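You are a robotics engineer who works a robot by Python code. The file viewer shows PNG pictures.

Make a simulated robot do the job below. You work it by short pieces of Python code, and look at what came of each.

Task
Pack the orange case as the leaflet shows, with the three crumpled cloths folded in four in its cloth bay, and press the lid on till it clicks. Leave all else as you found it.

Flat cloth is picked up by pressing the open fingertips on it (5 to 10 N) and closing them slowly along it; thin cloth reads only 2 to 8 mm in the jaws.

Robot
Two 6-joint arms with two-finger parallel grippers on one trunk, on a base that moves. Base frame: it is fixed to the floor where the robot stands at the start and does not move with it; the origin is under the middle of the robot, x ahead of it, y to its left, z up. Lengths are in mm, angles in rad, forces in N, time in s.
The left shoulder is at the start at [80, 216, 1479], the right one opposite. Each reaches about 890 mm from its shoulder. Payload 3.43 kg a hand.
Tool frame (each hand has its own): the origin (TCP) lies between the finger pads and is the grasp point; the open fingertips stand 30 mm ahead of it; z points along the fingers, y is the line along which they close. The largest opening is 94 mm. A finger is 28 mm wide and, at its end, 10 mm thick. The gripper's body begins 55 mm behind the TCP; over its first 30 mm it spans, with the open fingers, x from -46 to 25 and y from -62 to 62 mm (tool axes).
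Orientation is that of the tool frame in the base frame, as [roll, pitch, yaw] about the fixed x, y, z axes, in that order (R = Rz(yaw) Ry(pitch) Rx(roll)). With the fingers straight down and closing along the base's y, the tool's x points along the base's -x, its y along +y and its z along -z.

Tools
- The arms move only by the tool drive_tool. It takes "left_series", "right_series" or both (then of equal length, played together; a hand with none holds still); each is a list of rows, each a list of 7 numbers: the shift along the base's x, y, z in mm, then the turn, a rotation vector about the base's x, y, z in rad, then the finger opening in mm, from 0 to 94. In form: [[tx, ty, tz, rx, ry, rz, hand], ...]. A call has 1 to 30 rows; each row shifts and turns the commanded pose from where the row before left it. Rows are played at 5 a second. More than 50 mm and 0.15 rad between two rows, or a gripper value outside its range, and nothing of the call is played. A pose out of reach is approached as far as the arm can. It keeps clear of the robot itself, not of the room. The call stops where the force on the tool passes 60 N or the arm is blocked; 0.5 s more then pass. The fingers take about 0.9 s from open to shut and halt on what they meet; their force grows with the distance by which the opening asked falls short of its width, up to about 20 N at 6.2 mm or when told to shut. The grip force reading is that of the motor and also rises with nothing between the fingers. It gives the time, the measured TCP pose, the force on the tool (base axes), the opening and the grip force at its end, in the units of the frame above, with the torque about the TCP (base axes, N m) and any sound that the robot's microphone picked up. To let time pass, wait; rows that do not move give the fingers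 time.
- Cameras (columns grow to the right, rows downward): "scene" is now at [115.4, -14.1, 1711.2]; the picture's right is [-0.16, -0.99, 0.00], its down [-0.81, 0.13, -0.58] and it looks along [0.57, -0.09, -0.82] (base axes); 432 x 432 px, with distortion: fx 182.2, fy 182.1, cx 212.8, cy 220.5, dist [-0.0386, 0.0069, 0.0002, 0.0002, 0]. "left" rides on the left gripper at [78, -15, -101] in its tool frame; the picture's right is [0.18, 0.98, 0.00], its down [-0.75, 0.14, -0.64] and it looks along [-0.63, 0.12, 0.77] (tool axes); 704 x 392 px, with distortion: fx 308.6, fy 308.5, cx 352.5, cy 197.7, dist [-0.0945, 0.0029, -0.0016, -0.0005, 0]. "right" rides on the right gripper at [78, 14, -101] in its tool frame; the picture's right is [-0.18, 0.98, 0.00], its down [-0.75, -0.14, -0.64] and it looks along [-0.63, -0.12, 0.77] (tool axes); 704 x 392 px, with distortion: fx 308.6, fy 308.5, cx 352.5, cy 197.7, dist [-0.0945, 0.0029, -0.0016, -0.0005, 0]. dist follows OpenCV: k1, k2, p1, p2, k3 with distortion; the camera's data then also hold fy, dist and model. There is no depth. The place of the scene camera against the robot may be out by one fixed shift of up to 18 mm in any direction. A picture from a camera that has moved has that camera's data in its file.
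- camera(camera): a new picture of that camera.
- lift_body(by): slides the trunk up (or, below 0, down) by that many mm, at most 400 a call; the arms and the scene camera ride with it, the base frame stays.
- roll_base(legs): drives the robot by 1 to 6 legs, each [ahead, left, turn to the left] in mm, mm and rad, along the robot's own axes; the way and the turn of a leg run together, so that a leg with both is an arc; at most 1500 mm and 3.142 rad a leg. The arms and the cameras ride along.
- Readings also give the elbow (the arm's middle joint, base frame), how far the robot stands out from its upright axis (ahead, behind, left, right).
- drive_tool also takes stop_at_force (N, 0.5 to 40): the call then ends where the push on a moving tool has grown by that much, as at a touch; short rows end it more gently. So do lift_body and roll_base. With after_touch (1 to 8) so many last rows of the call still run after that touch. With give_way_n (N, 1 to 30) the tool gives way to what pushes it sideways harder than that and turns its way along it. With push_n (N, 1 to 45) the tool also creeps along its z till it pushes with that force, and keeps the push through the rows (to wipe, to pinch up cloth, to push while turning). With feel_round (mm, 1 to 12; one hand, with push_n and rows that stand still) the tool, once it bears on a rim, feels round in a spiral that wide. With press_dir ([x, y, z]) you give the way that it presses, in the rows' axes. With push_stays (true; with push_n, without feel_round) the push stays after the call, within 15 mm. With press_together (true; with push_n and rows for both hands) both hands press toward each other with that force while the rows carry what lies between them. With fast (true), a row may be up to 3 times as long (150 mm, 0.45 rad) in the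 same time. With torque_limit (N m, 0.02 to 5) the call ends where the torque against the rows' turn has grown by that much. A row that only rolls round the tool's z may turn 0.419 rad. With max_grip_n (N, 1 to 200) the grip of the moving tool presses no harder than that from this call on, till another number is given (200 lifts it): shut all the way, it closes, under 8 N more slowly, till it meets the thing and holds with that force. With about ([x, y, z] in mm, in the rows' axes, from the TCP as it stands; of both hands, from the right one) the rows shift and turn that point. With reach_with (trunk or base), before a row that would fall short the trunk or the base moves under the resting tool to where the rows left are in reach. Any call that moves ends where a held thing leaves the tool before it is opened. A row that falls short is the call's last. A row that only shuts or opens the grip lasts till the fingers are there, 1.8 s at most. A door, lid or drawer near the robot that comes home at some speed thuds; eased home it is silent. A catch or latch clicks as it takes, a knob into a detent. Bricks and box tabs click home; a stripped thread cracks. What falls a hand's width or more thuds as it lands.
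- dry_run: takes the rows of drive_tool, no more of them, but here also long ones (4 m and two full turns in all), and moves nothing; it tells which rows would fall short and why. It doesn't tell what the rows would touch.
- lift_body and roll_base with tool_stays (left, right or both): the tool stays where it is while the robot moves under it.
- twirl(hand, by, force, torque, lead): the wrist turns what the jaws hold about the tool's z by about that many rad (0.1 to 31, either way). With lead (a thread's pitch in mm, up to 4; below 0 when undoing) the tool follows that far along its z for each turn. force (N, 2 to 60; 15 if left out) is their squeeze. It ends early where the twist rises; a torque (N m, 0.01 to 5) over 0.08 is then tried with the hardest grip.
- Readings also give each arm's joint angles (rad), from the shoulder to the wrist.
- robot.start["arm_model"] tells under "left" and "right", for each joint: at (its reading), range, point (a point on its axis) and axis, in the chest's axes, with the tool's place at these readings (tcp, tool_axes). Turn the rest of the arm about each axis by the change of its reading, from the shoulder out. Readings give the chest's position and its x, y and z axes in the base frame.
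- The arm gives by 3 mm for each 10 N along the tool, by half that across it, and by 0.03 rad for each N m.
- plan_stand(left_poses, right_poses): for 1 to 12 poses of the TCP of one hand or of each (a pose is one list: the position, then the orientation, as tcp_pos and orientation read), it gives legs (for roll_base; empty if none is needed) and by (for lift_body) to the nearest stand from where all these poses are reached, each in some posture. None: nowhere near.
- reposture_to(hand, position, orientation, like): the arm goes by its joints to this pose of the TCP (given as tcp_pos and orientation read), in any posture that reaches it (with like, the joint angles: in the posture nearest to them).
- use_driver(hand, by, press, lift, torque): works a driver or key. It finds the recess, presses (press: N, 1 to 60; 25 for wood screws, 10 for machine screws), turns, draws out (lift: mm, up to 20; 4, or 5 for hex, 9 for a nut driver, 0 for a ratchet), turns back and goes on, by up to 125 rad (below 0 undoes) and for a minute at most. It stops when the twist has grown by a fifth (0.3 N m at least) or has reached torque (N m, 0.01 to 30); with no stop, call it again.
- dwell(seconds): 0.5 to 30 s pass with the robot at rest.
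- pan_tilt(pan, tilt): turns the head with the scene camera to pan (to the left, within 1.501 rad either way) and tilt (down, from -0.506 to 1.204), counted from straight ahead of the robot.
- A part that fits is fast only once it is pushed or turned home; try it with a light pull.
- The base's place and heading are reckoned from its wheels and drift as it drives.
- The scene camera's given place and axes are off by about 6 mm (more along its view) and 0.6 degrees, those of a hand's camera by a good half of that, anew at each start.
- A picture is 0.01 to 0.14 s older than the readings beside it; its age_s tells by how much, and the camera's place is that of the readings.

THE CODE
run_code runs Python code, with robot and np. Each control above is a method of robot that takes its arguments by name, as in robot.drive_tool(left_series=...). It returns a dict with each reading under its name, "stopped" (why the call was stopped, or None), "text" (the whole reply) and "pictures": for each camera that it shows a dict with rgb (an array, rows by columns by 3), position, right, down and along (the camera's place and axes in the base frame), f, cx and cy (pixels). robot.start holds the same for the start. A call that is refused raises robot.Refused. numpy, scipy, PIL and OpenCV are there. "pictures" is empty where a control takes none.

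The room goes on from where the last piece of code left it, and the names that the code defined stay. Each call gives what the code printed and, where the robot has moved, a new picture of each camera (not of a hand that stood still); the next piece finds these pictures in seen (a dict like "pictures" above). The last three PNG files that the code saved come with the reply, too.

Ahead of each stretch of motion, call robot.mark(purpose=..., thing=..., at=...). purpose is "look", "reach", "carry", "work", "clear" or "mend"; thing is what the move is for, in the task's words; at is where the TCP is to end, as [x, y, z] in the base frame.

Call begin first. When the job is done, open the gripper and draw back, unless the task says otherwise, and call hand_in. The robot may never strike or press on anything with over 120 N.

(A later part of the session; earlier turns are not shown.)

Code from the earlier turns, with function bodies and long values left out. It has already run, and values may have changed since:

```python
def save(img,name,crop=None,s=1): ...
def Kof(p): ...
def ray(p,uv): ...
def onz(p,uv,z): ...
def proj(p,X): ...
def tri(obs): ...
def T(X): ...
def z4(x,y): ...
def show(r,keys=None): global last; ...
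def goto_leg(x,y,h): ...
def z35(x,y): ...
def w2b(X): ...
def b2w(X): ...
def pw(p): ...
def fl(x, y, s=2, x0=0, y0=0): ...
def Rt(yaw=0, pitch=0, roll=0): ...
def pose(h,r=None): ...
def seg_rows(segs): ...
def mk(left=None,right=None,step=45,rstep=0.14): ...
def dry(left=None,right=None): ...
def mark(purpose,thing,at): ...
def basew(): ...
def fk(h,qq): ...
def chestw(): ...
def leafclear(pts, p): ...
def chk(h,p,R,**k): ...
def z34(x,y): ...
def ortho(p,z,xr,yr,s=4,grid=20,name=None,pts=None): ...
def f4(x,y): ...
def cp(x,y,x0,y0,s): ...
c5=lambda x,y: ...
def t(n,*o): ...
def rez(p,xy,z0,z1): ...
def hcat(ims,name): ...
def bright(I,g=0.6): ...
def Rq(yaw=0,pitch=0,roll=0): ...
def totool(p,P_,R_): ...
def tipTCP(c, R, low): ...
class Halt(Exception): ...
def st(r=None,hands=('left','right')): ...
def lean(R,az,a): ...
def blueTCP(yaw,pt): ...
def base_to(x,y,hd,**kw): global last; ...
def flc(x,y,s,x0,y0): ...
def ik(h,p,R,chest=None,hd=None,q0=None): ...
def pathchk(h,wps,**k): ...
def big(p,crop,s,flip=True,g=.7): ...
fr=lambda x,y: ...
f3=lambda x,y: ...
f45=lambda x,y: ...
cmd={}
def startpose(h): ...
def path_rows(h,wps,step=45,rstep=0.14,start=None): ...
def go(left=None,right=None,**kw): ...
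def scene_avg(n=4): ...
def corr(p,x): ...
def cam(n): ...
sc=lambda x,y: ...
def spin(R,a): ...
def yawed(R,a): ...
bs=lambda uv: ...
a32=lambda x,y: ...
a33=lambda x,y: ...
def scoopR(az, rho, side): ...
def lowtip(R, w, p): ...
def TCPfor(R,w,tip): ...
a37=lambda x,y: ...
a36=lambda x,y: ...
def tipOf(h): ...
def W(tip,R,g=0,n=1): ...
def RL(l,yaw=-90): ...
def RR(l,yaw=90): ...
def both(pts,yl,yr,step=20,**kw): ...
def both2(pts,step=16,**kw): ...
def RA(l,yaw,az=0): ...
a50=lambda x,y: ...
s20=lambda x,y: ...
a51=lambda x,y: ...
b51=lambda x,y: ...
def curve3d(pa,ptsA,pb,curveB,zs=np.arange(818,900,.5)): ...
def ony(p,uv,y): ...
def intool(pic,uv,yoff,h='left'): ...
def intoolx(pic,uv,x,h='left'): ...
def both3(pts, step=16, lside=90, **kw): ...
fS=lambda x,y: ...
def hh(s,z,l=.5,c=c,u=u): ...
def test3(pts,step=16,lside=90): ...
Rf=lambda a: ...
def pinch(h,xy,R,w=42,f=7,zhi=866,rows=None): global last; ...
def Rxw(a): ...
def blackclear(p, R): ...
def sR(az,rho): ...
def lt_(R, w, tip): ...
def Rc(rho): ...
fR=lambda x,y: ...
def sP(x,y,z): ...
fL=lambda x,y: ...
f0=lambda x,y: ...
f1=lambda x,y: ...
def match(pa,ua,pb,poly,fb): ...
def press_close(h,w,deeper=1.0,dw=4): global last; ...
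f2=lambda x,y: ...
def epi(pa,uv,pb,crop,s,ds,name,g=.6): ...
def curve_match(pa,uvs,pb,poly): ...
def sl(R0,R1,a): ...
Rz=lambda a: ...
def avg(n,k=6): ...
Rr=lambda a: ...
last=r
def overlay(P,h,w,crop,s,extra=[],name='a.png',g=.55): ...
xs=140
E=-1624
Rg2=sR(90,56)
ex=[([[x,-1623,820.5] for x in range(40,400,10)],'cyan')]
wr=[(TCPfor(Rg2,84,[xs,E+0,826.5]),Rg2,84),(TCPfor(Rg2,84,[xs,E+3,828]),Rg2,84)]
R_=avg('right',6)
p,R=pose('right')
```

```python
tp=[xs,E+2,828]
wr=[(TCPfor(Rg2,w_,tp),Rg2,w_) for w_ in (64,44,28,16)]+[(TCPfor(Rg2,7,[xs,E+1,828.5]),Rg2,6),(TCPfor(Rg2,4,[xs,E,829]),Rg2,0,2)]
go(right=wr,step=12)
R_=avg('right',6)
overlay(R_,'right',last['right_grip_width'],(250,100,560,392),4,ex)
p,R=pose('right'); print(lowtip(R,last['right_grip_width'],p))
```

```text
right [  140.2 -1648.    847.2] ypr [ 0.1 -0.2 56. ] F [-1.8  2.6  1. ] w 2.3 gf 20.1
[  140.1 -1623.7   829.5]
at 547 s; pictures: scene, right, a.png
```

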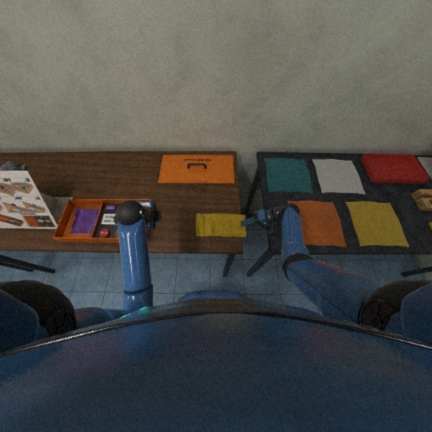

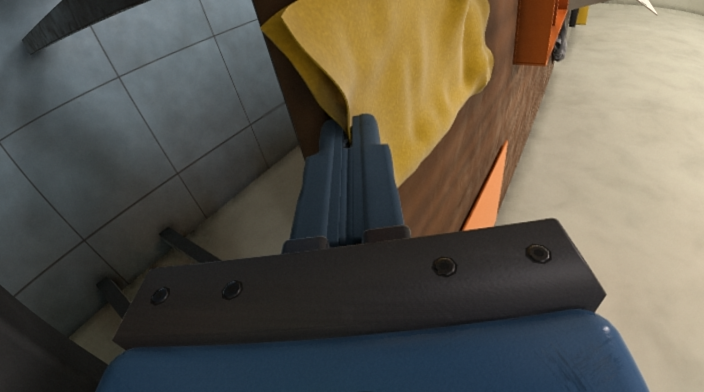

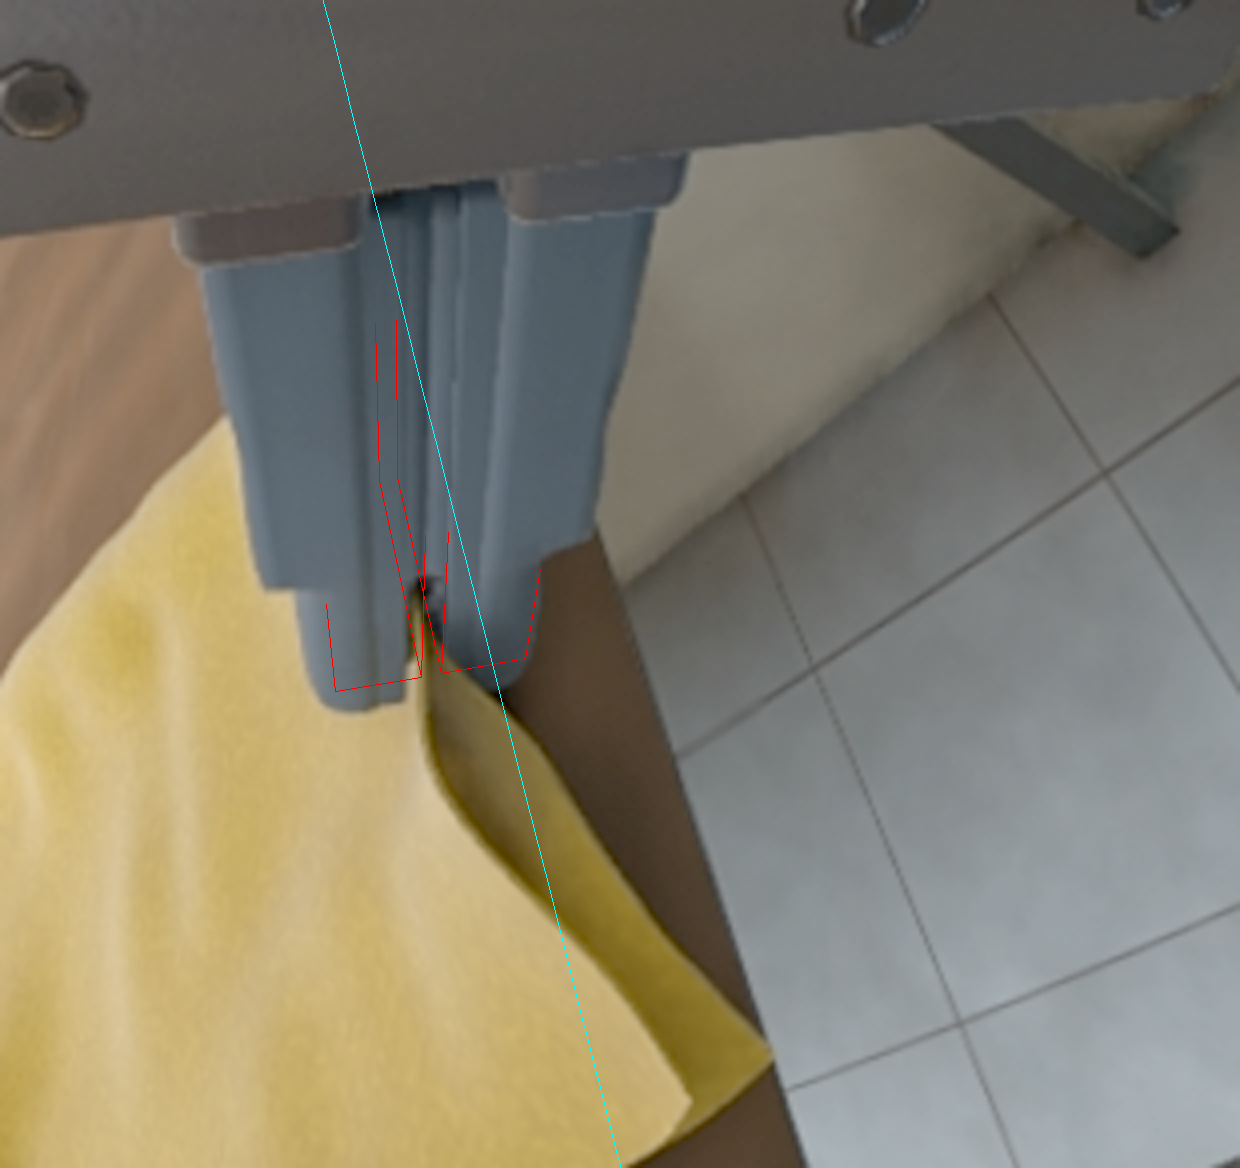

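```python
Rr=lambda a: Rxw(a-56)@Rg2
mark('work','yellow cloth',W([xs,E-30,842],Rr(50))[0])
for w in [W([xs,E-12,834],Rr(54)),W([xs,E-30,846],Rr(50))]: print(blackclear(w[0],w[1]))
go(right=[W([xs,E-12,834],Rr(54)),W([xs,E-30,846],Rr(50))],step=8)
R_=avg('right',3); S=scene_avg(6)
big(R_,(150,60,600,392),3,g=.6).save('a.png'); ortho(S,826,(30,260),(-1700,-1360),s=3,grid=20,name='c.png')
```

```text
(12, None)
(28, None)
  right [  139.3 -1677.5   866.4] ypr [-0.3  0.2 50.1] F [-0.8  2.1 -0.6] w 2.3 gf 20.5
at 549 s; pictures: scene, right, a.png, c.png
```

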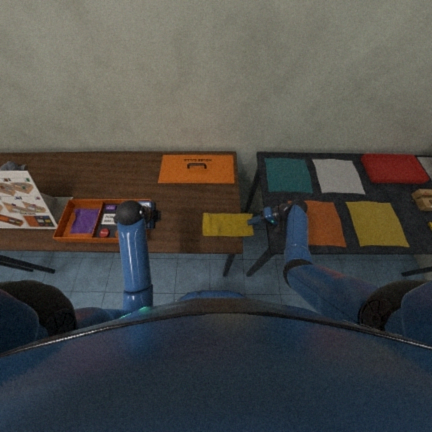

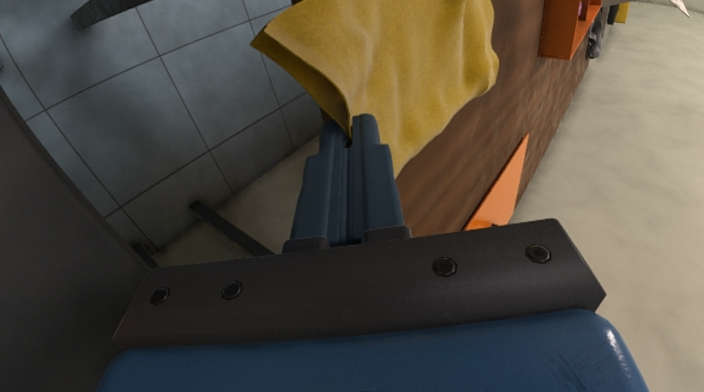

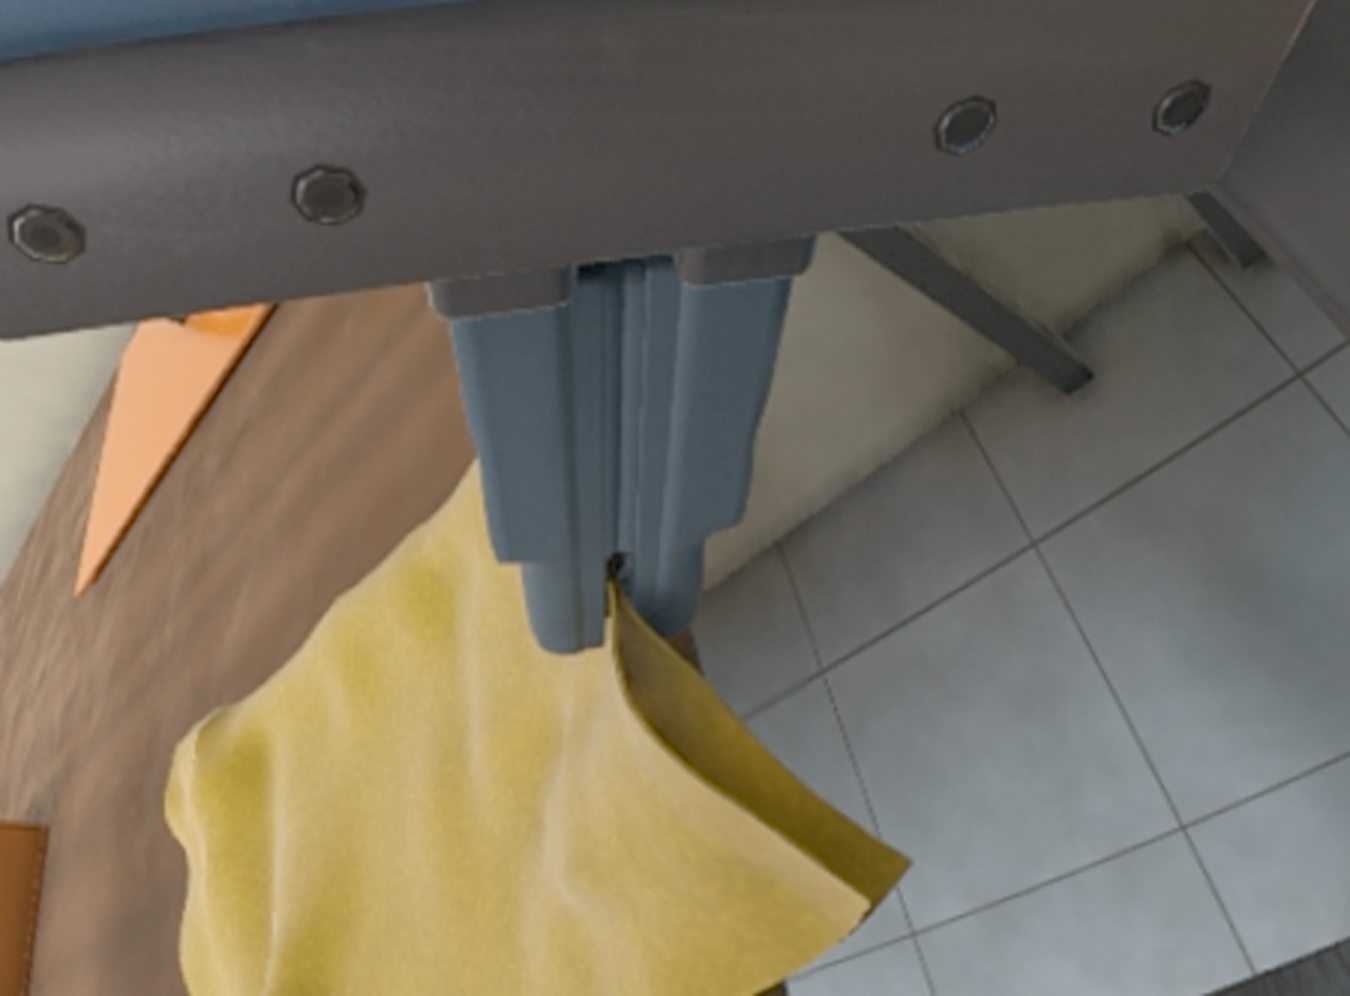

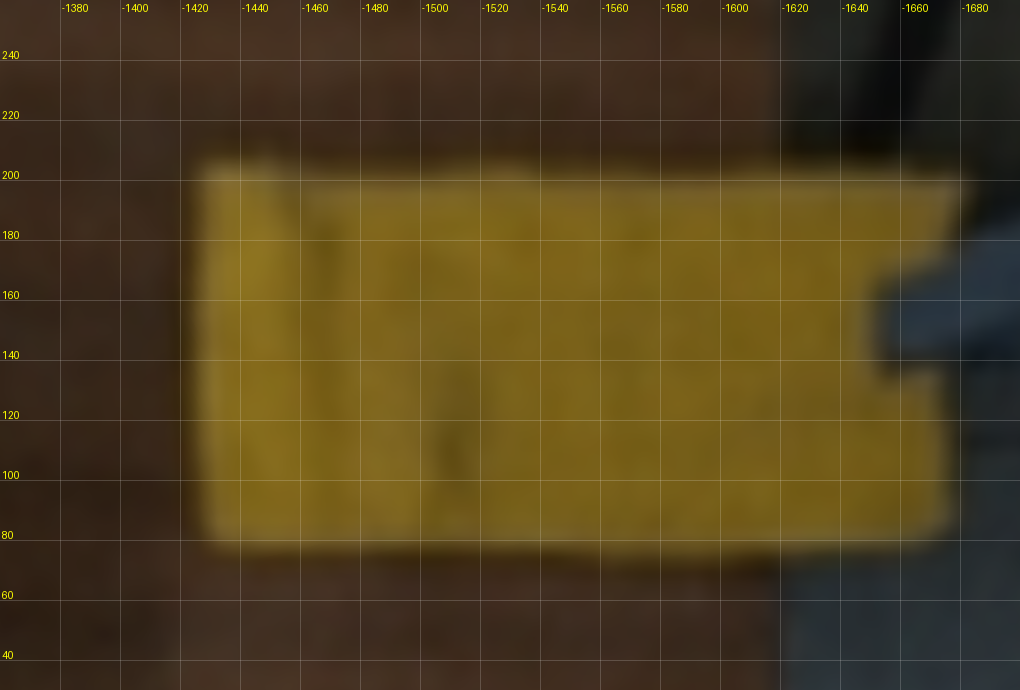

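```python
wr=[W([xs,E-70,868],Rr(46)),W([xs,E-104,888],Rr(40))]
for w in wr: print(blackclear(w[0],w[1]))
mark('work','yellow cloth',wr[-1][0])
go(right=wr,step=10)
R_=avg('right',3); S=scene_avg(6); L=avg('left',3)
big(R_,(0,0,704,392),2,g=.6).save('a.png'); ortho(S,826,(30,260),(-1760,-1440),s=3,grid=20,name='c.png')
```

```text
(57, None)
(88, None)
  right [  140.5 -1747.1   910.4] ypr [-0.  -0.1 40.2] F [-1.   2.6 -0.3] w 2.3 gf 20.2
at 551 s; pictures: scene, right, a.png, c.png
```

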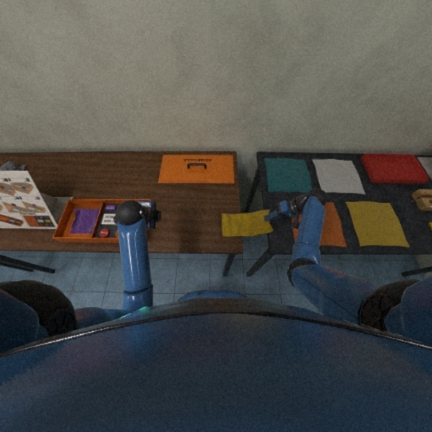

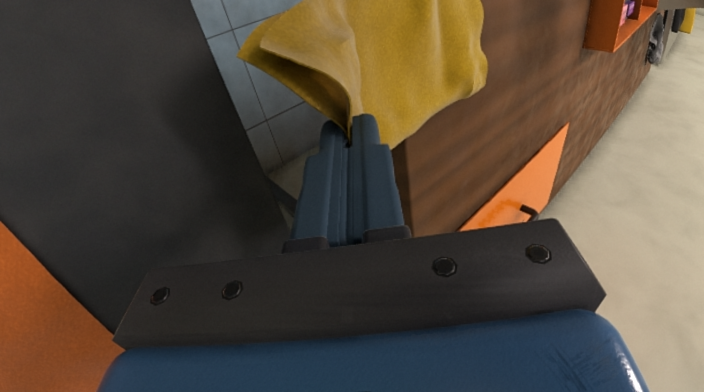

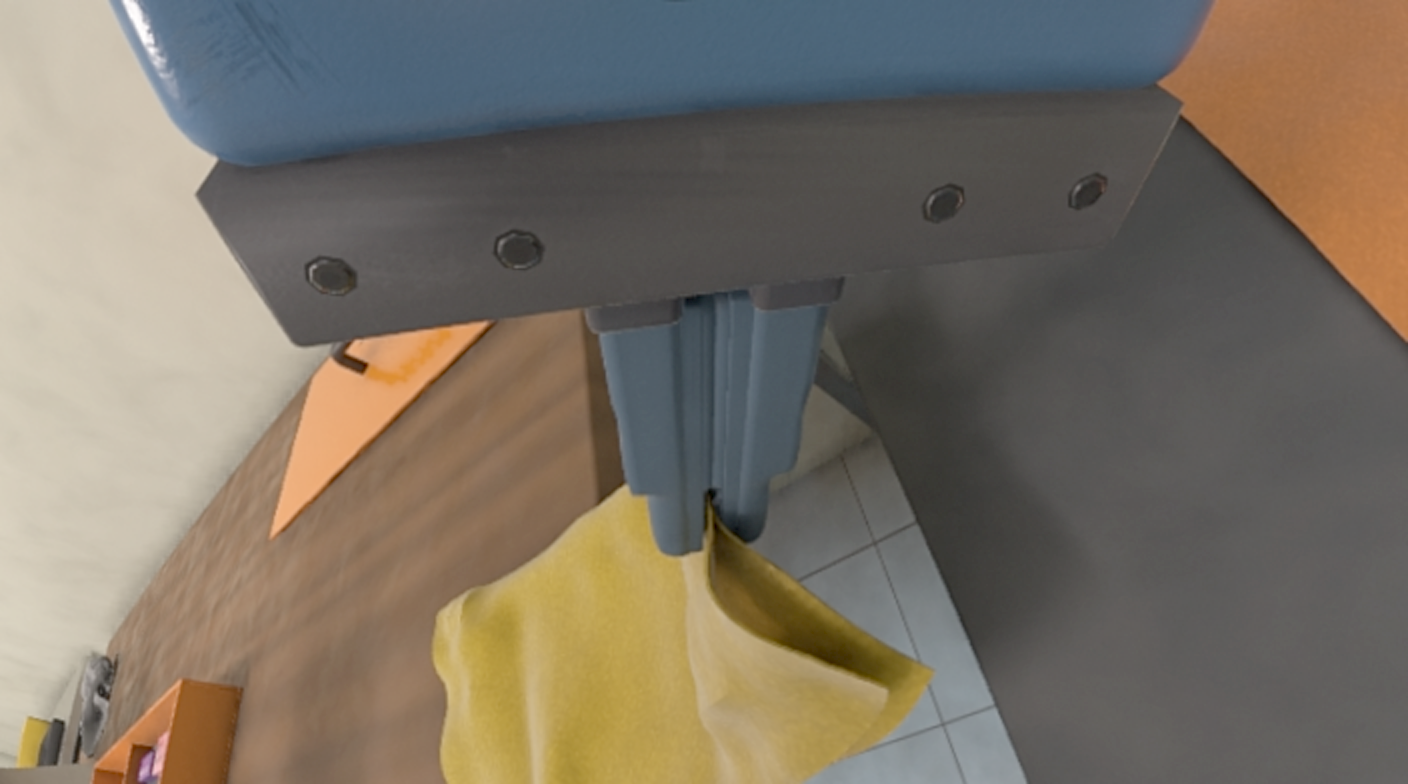

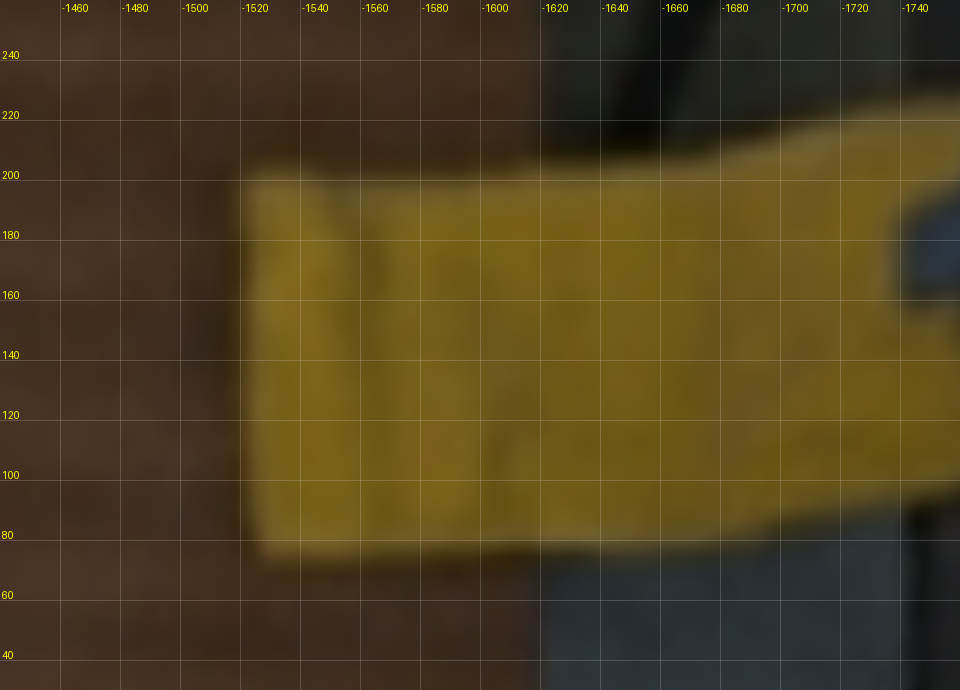

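```python
wr=[W([xs,E-72,917],Rr(22)),W([xs,E-28,928],Rr(-2)),W([xs,E+15,917],Rr(-22)),W([xs,E+52,886],Rr(-38)),W([xs,E+74,860],Rr(-45)),W([xs,E+84,844],Rr(-46))]
pathchk('right',wr[-2:]); print(pose('left')[0])
mark('work','yellow cloth',wr[-1][0])
go(right=wr,step=13,rstep=.1)
R_=avg('right',3); S=scene_avg(6); L=avg('left',3)
big(R_,(0,0,704,392),2,g=.6).save('a.png'); ortho(S,830,(30,260),(-1760,-1440),s=3,grid=20,name='c.png')
```

```text
right [  140.  -1528.8   881.2] maxerr 0.0 leaf 673 elbowz 1087 [-0.65, 0.6, 0.0, 0.66, -0.61, -1.77, 0.7]
right [  140.  -1518.4   864.8] maxerr 1.1 leaf 660 elbowz 1209 [-0.67, 0.79, 0.0, 0.22, -0.59, -1.58, 0.85]
[   85.9 -1249.4  1017.4]
  right [  139.3 -1519.4   866. ] ypr [  0.3  -0.1 -46.2] F [ 0.5 -0.3 -0.3] w 2.3 gf 19.9
at 557 s; pictures: scene, right, a.png, c.png
```

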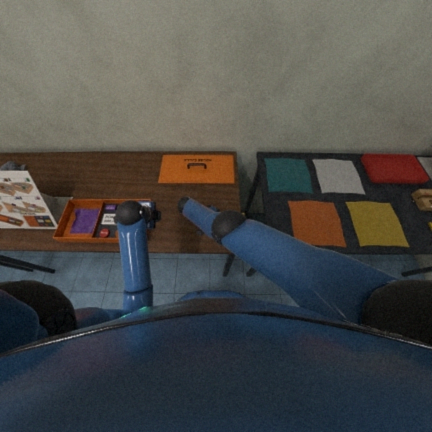

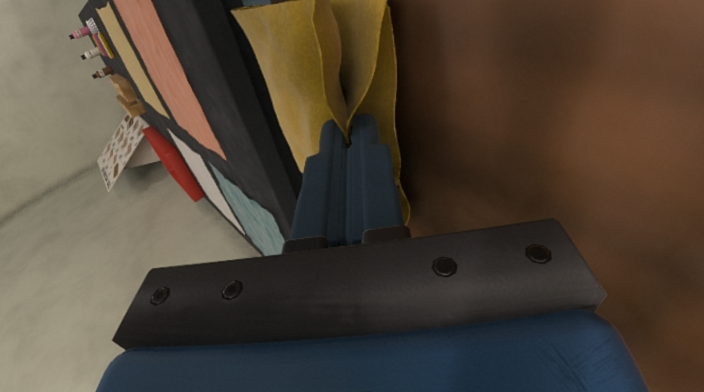

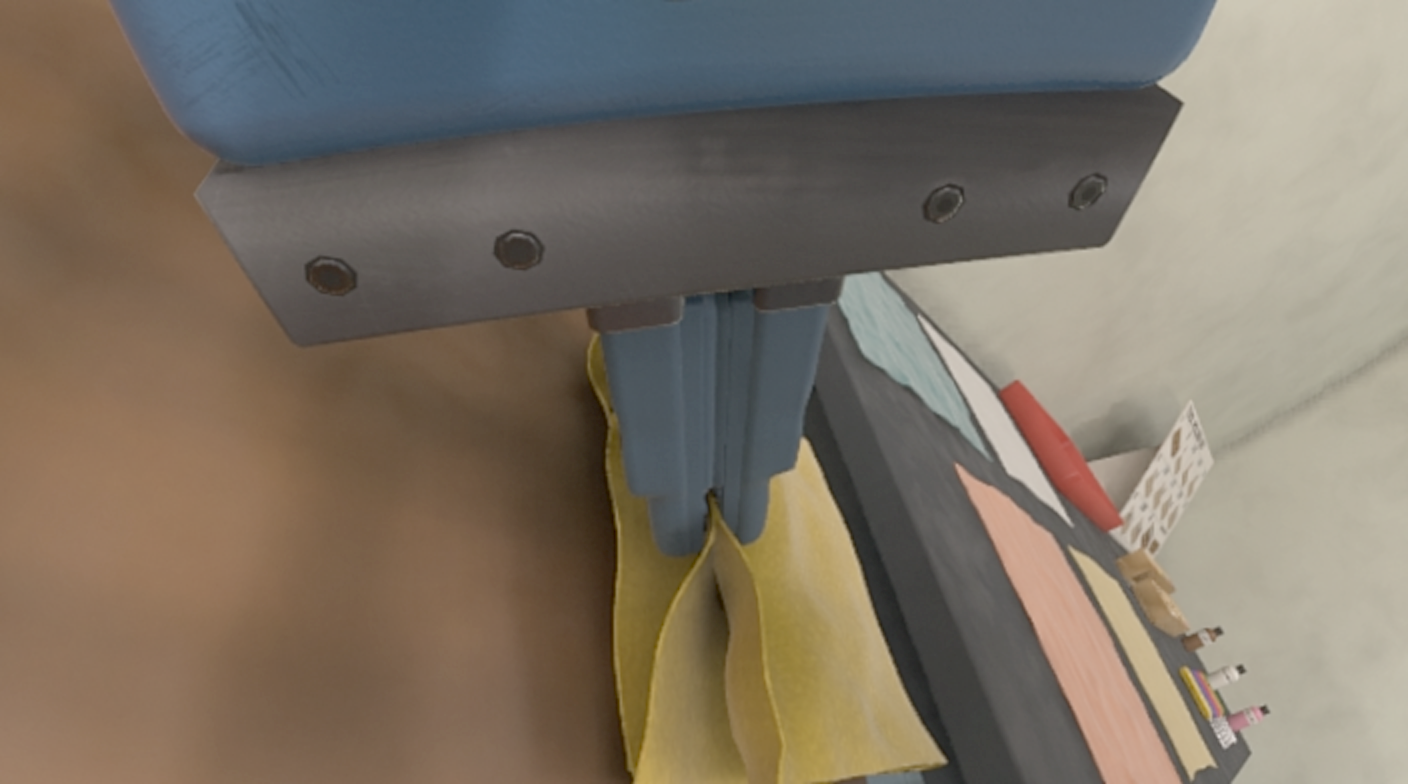

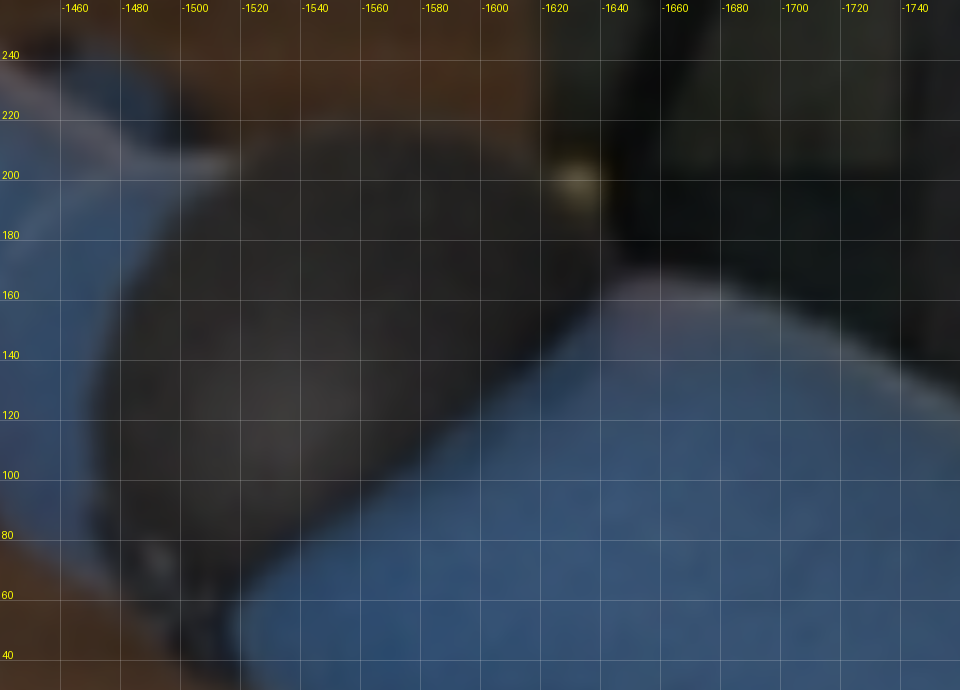

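```python
for q in [(615,520),(616,640),(628,760)]: print('left end',onz(R_,fl(*q),826))
for q in [(655,640),(638,770)]: print('inner',onz(R_,fl(*q),830),onz(R_,fl(*q),838))
for q in [(945,765),(806,440)]: print('spine',onz(R_,fl(*q),828),onz(R_,fl(*q),835))
print(tipOf('right'))
big(L,(200,100,520,300),4,flip=False).save('a.png')
```

```text
left end [  136.8 -1528.5   826. ]
left end [  106.9 -1525.    826. ]
left end [   83.5 -1524.7   826. ]
inner [  106.4 -1532.5   830. ] [  102.7 -1524.5   838. ]
inner [   80.9 -1523.3   830. ] [   79.4 -1516.    838. ]
spine [   76.7 -1659.6   828. ] [   75.7 -1643.6   835. ]
spine [  203.4 -1640.4   828. ] [  193.3 -1625.7   835. ]
[  139.4 -1541.    845.2]
at 557 s; pictures: a.png
```

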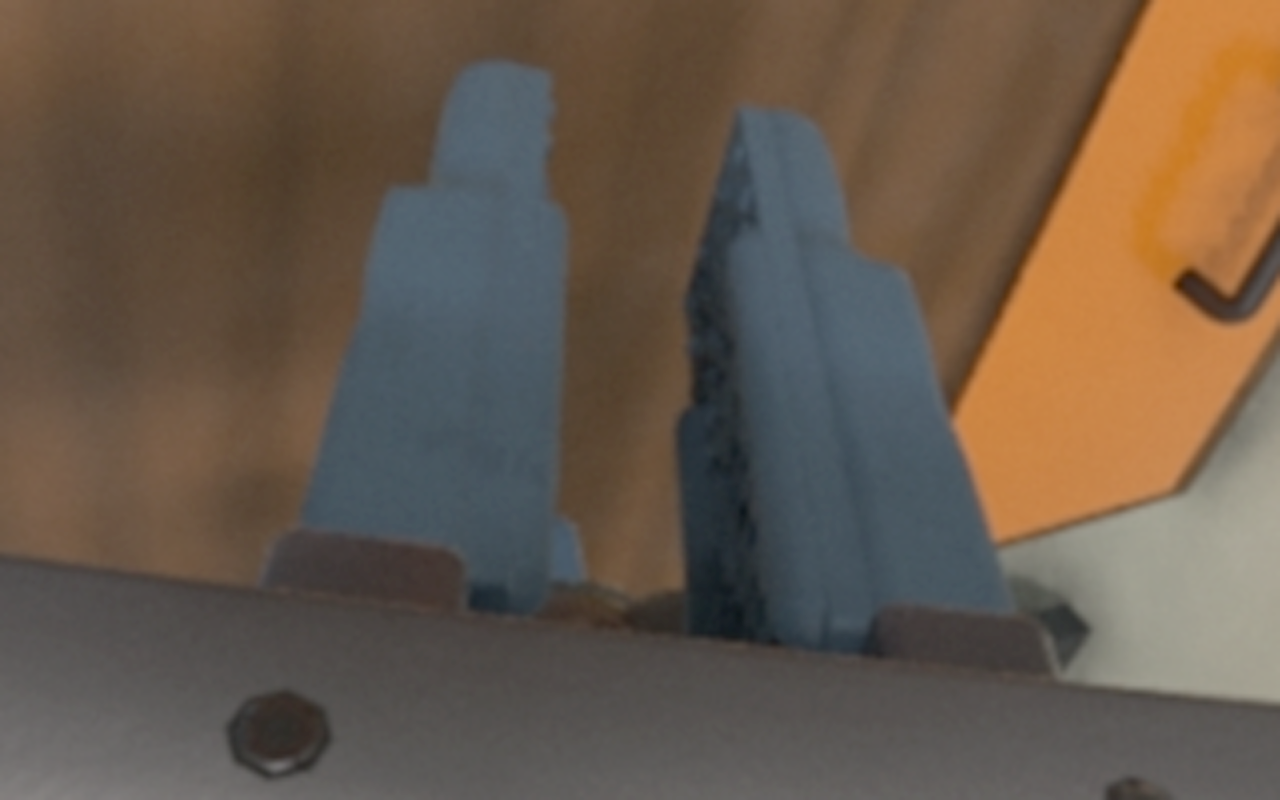

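```python
y0=E+84
wr=[W([xs,y0,845],Rr(-42),12,1),W([xs,y0+2,848],Rr(-32),14),W([xs,y0+12,866],Rr(-24),16),W([xs,y0+5,905],Rr(-12),24),W([xs-3,E-10,915],Rr(22),60)]
mark('clear','yellow cloth',wr[-1][0])
go(right=wr,step=16,rstep=.13)
R_=avg('right',3); S=scene_avg(8)
big(R_,(0,0,704,392),2,g=.6).save('a.png'); ortho(S,830,(30,260),(-1720,-1440),s=3,grid=20,name='c.png'); ortho(R_,828,(30,260),(-1720,-1440),s=3,grid=20,name='b.png')
```

```text
right [  137.3 -1645.3   942.1] ypr [ 0.3 -0.1 22. ] F [-2.4  1.1  0.5] w 60.3 gf 0.1
at 561 s; pictures: scene, right, a.png, c.png, b.png
```

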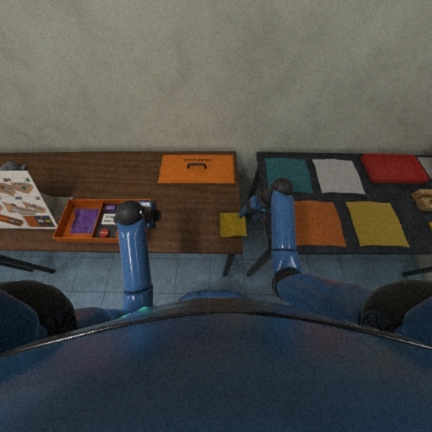

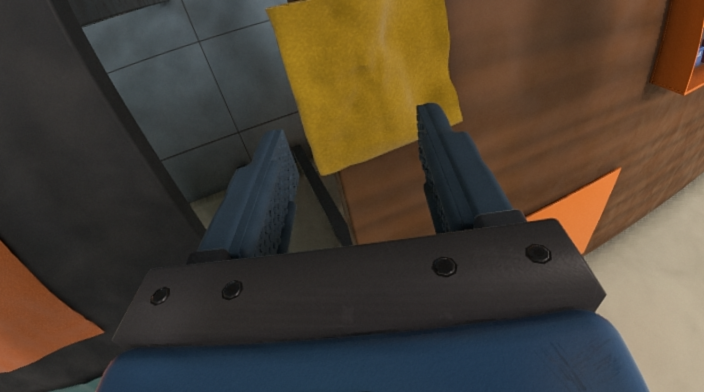

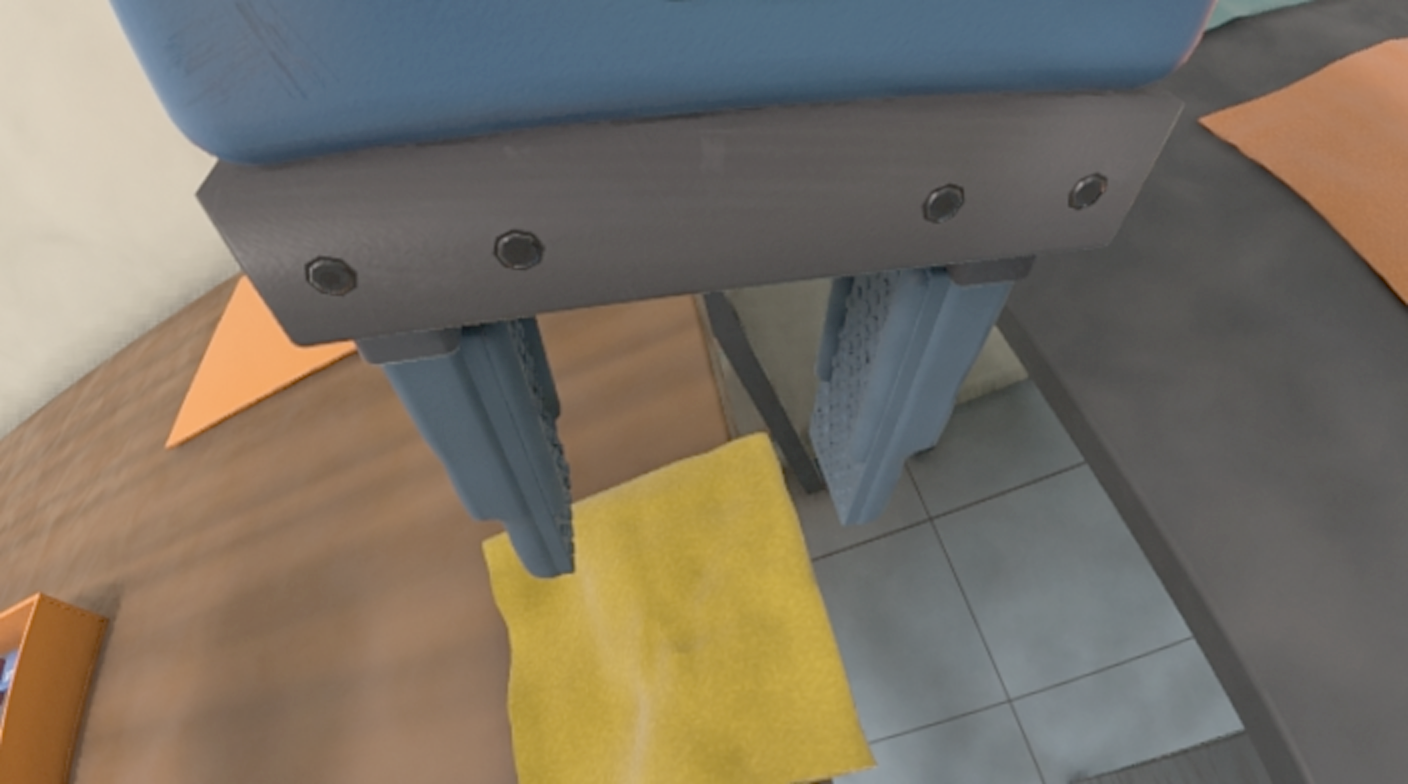

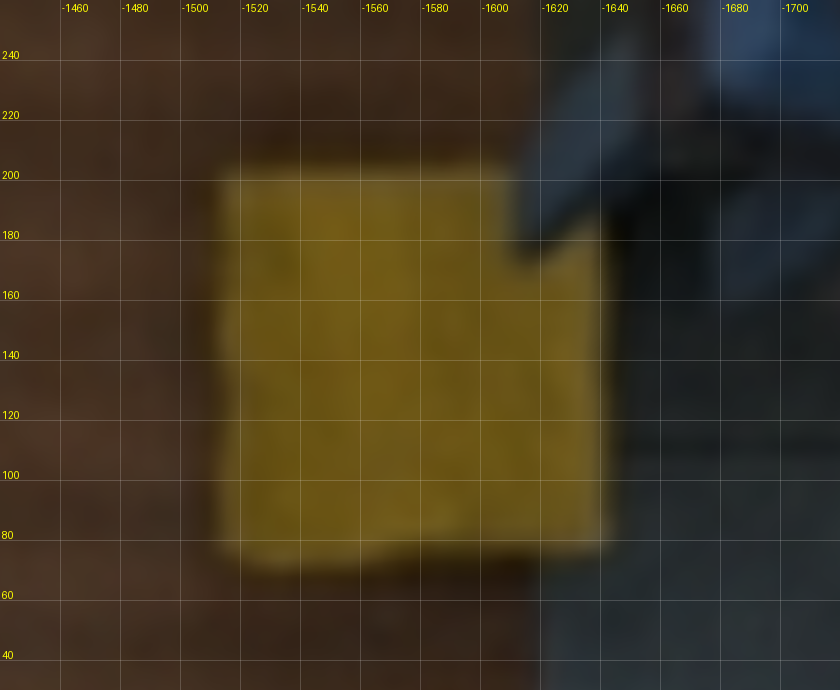

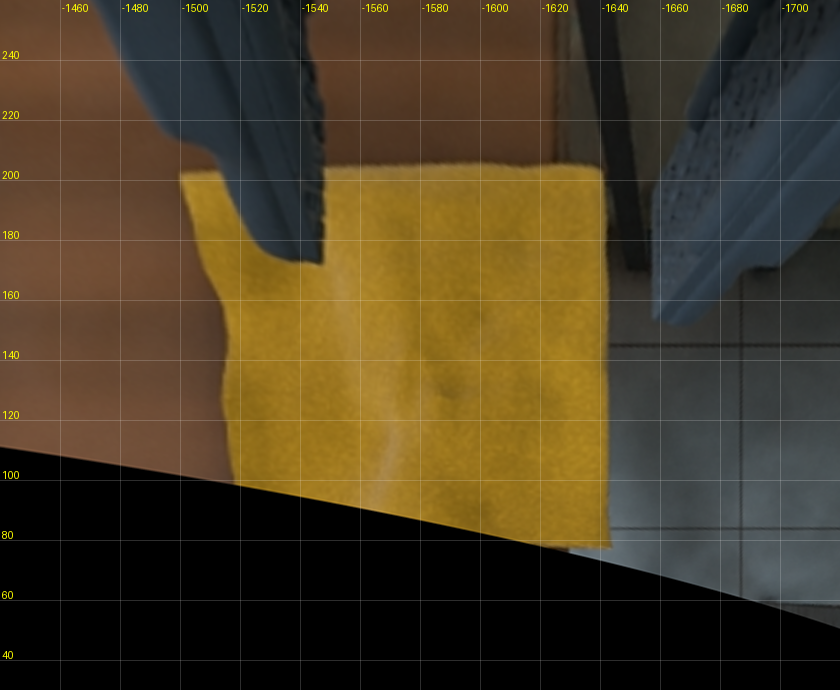

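```python
xs=141
wr=[(TCPfor(Rr(46),80,[xs,E-42,840]),Rr(46),80),(TCPfor(Rg2,84,[xs,E-28,810]),Rg2,84),(TCPfor(Rg2,84,[xs,E-16,801]),Rg2,84),(TCPfor(Rg2,84,[xs,E-2,801]),Rg2,84)]
wr2=[(TCPfor(Rg2,70,[xs,E-1.5,808]),Rg2,70),(TCPfor(Rg2,52,[xs,E-1,816]),Rg2,52),(TCPfor(Rg2,36,[xs,E-1,822]),Rg2,36),(TCPfor(Rg2,20,[xs,E,825]),Rg2,20),(TCPfor(Rg2,8,[xs,E,827]),Rg2,6),(TCPfor(Rg2,4,[xs,E,828]),Rg2,0,2)]
for w in wr+wr2: print(blackclear(w[0],w[1]),end=' ')
mark('reach','yellow cloth',wr2[-1][0])
go(right=wr,step=18,rstep=.12)
go(right=wr2,step=12)
R_=avg('right',3)
big(R_,(150,60,600,392),3,g=.6).save('a.png')
```

```text
(62, None) (24, None) (24, None) (35, None) (33, None) (31, None) (28, None) (21, None) (15, None) (15, None)   right [  141.5 -1626.7   852.4] ypr [-0.3 -0.3 55.9] F [-0.2 -0.   1. ] w 84.3 gf 0.1
  right [  141.4 -1647.8   847. ] ypr [ 0.1  0.1 56. ] F [-0.6  2.9  0.1] w 5.4 gf 20.0
at 564 s; pictures: scene, right, a.png
```

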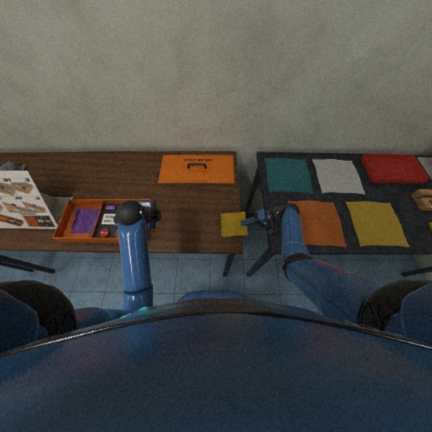

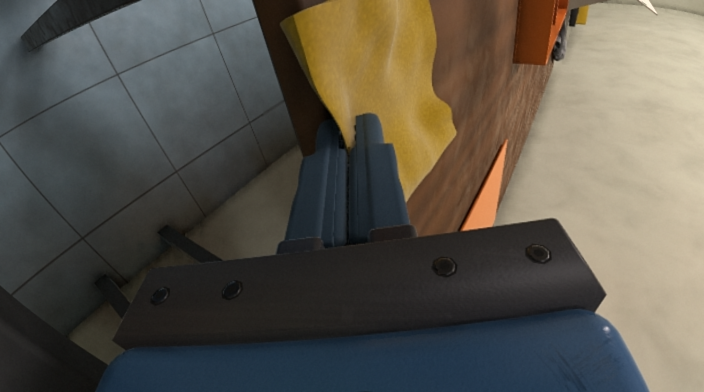

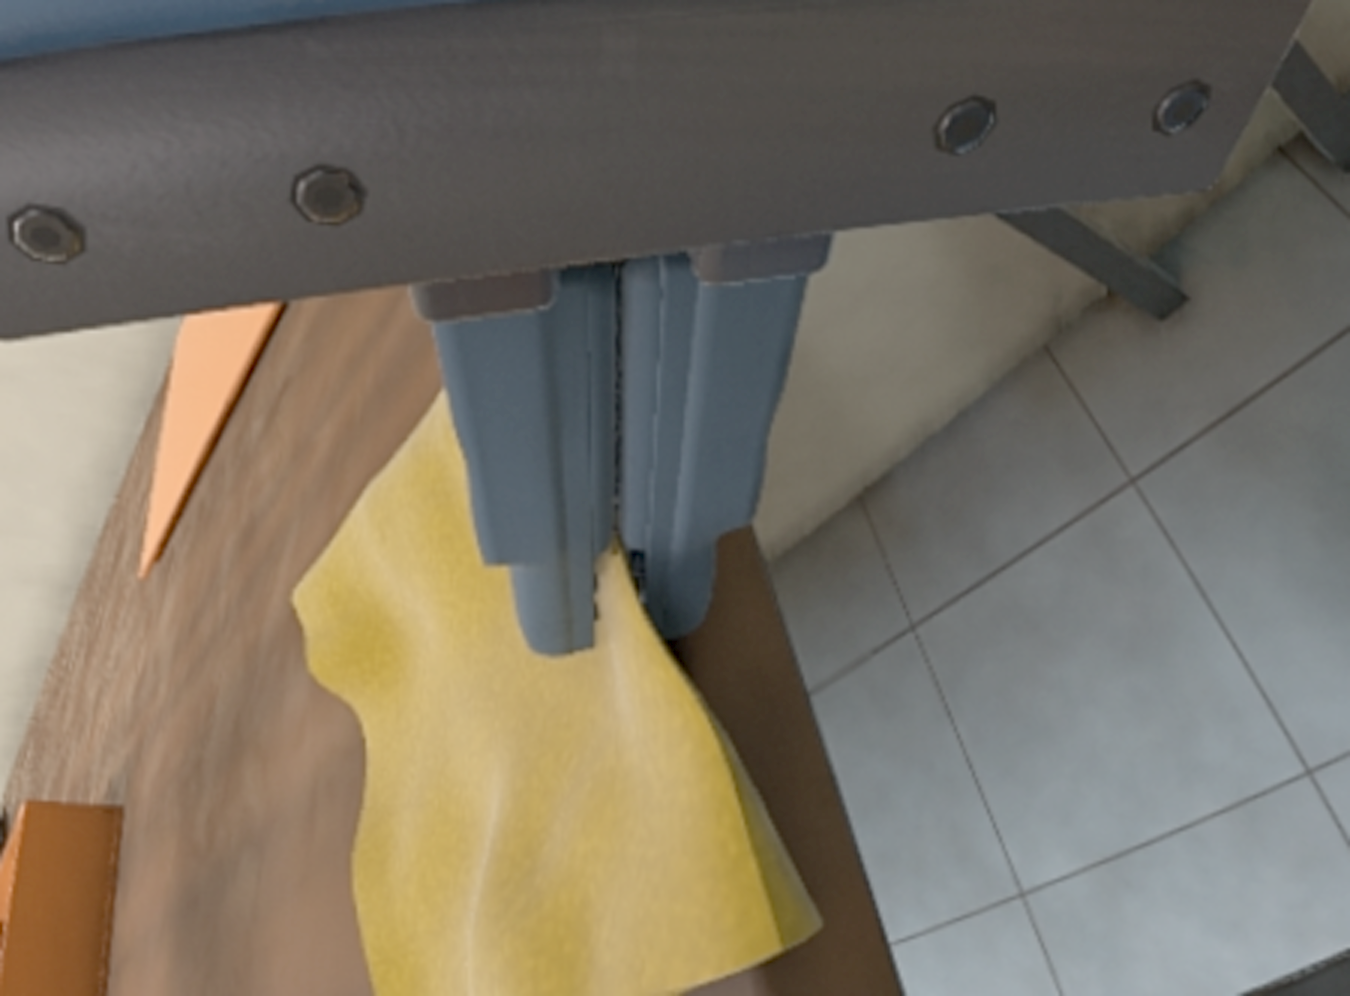

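```python
wr=[W([xs,E+4,862],Rr(56)),W([xs-3,E+30,915],Rr(57)),W([xs-25,E+60,975],Rr(58)),W([62,-1550,1012],Rr(58))]
RLc=RA(.85,-90)
wl=[W([110,-1250,1030],sl(startpose('left')[1],RLc,.2),20),W([135,-1252,1090],sl(startpose('left')[1],RLc,.5),20),W([160,-1254,1150],sl(startpose('left')[1],RLc,.8),20),W([178,-1256,1200],RLc,20)]
pathchk('right',wr); pathchk('left',wl)
mark('carry','yellow cloth',wr[-1][0])
go(left=wl,right=wr,step=22)
R_=avg('right',3); big(R_,(0,0,704,392),2,g=.7).save('a.png')
```

```text
right [  141.  -1644.9   878.8] maxerr 0.0 leaf 930 elbowz 1097 [0.27, 0.25, 0.0, 1.1, 0.94, -1.66, -0.32]
right [  138.  -1619.2   931.3] maxerr 0.0 leaf 905 elbowz 1090 [0.21, 0.19, 0.0, 1.35, 0.98, -1.72, -0.14]
right [  116.  -1589.4   990.9] maxerr 0.0 leaf 878 elbowz 1082 [0.16, 0.11, 0.0, 1.63, 1.03, -1.78, 0.07]
right [   62.  -1575.4  1027.9] maxerr 0.0 leaf 872 elbowz 1075 [0.14, -0.03, 0.0, 1.91, 1.06, -1.84, 0.2]
left [   94.8 -1249.9  1055.9] maxerr 0.0 leaf 550 elbowz 1074 [0.08, -0.12, 0.0, 2.33, 0.05, -1.68, -1.65]
left [  116.8 -1252.   1113.9] maxerr 0.0 leaf 552 elbowz 1074 [0.07, -0.04, 0.0, 2.41, 0.05, -1.72, -1.63]
left [  139.1 -1254.   1171.5] maxerr 0.0 leaf 556 elbowz 1077 [0.07, 0.07, 0.0, 2.46, 0.05, -1.76, -1.61]
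left [  155.5 -1256.   1219.8] maxerr 0.0 leaf 561 elbowz 1084 [0.06, 0.18, 0.0, 2.48, 0.05, -1.82, -1.6]
(h, p, R, chest=None, hd=None, q0=None)
  left [  155.1 -1256.   1219.8] ypr [-90.   -0.3  48.7] F [-1.2  1.8  0.1] w 19.8 gf 0.0
  right [   61.7 -1575.3  1027.1] ypr [-0.3  0.1 57.9] F [-2.4  2.3 -0.9] w 5.3 gf 19.8
at 568 s; pictures: scene, right, left, a.png
```

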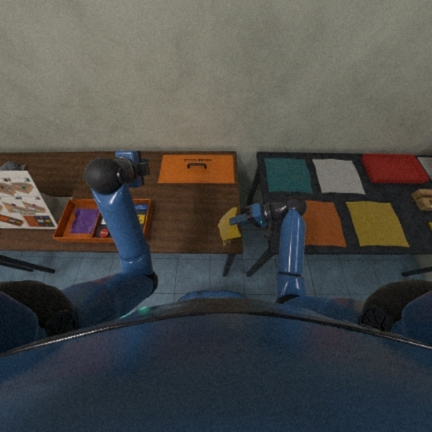

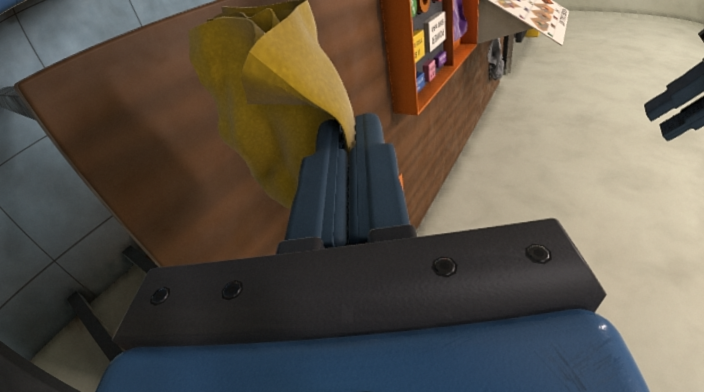

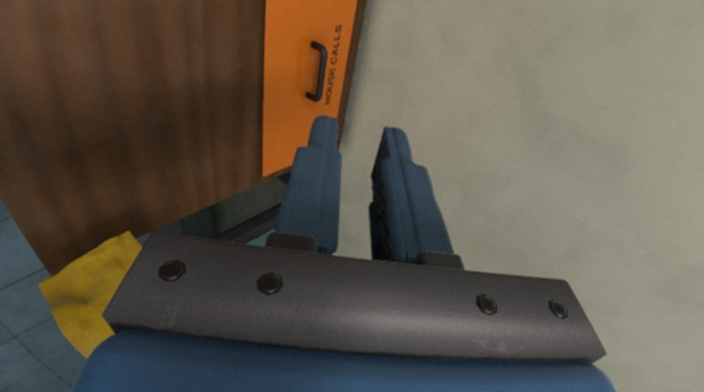

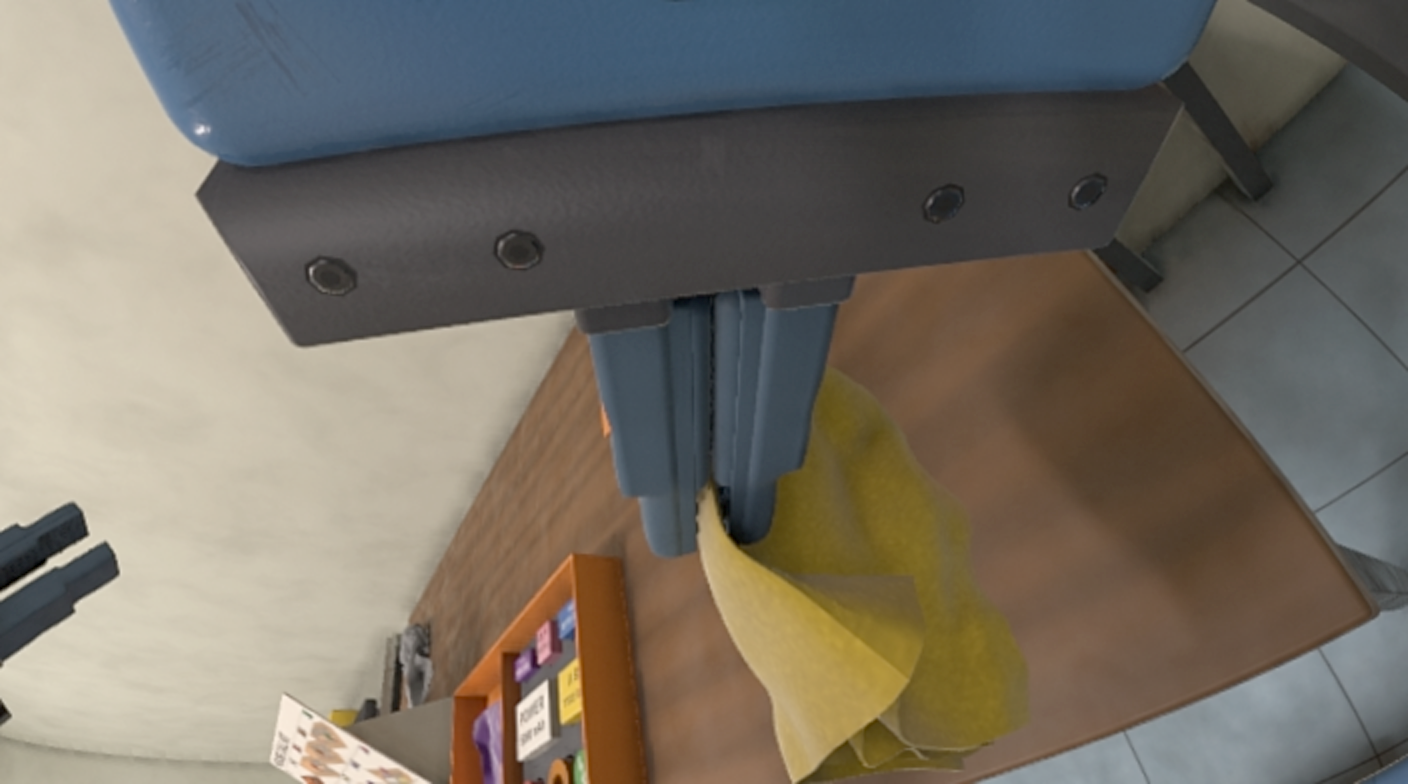

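```python
print(last['left_elbow'])
mark('carry','yellow cloth',[154,-820,1027])
base_to(-267,-737,0.01); cmd.clear()
R_=avg('right',3); S=scene_avg(8); L=avg('left',3)
ortho(S,872,(0,300),(-1200,-680),s=2.5,grid=20,name='c.png'); ortho(R_,872,(0,300),(-1000,-680),s=3,grid=20,name='b.png'); big(R_,(0,0,704,392),2,g=.7).save('a.png')
```

```text
[963.0, -1234.0, 1089.0]
  left [ 240.4 -503.9 1219.7] ypr [-89.4  -0.1  48.7] F [-1.2  1.2  0.7] w 19.8 gf 0.1
  right [ 150.  -824.  1027.4] ypr [ 0.4  0.1 58. ] F [-2.2  3.  -0.4] w 5.3 gf 19.6
base [-268.1 -745.6    0. ] (array([-268.7, -745.1, 1438.5]), np.float64(0.020275116960327022))
at 573 s; pictures: scene, right, left, c.png, b.png, a.png
```

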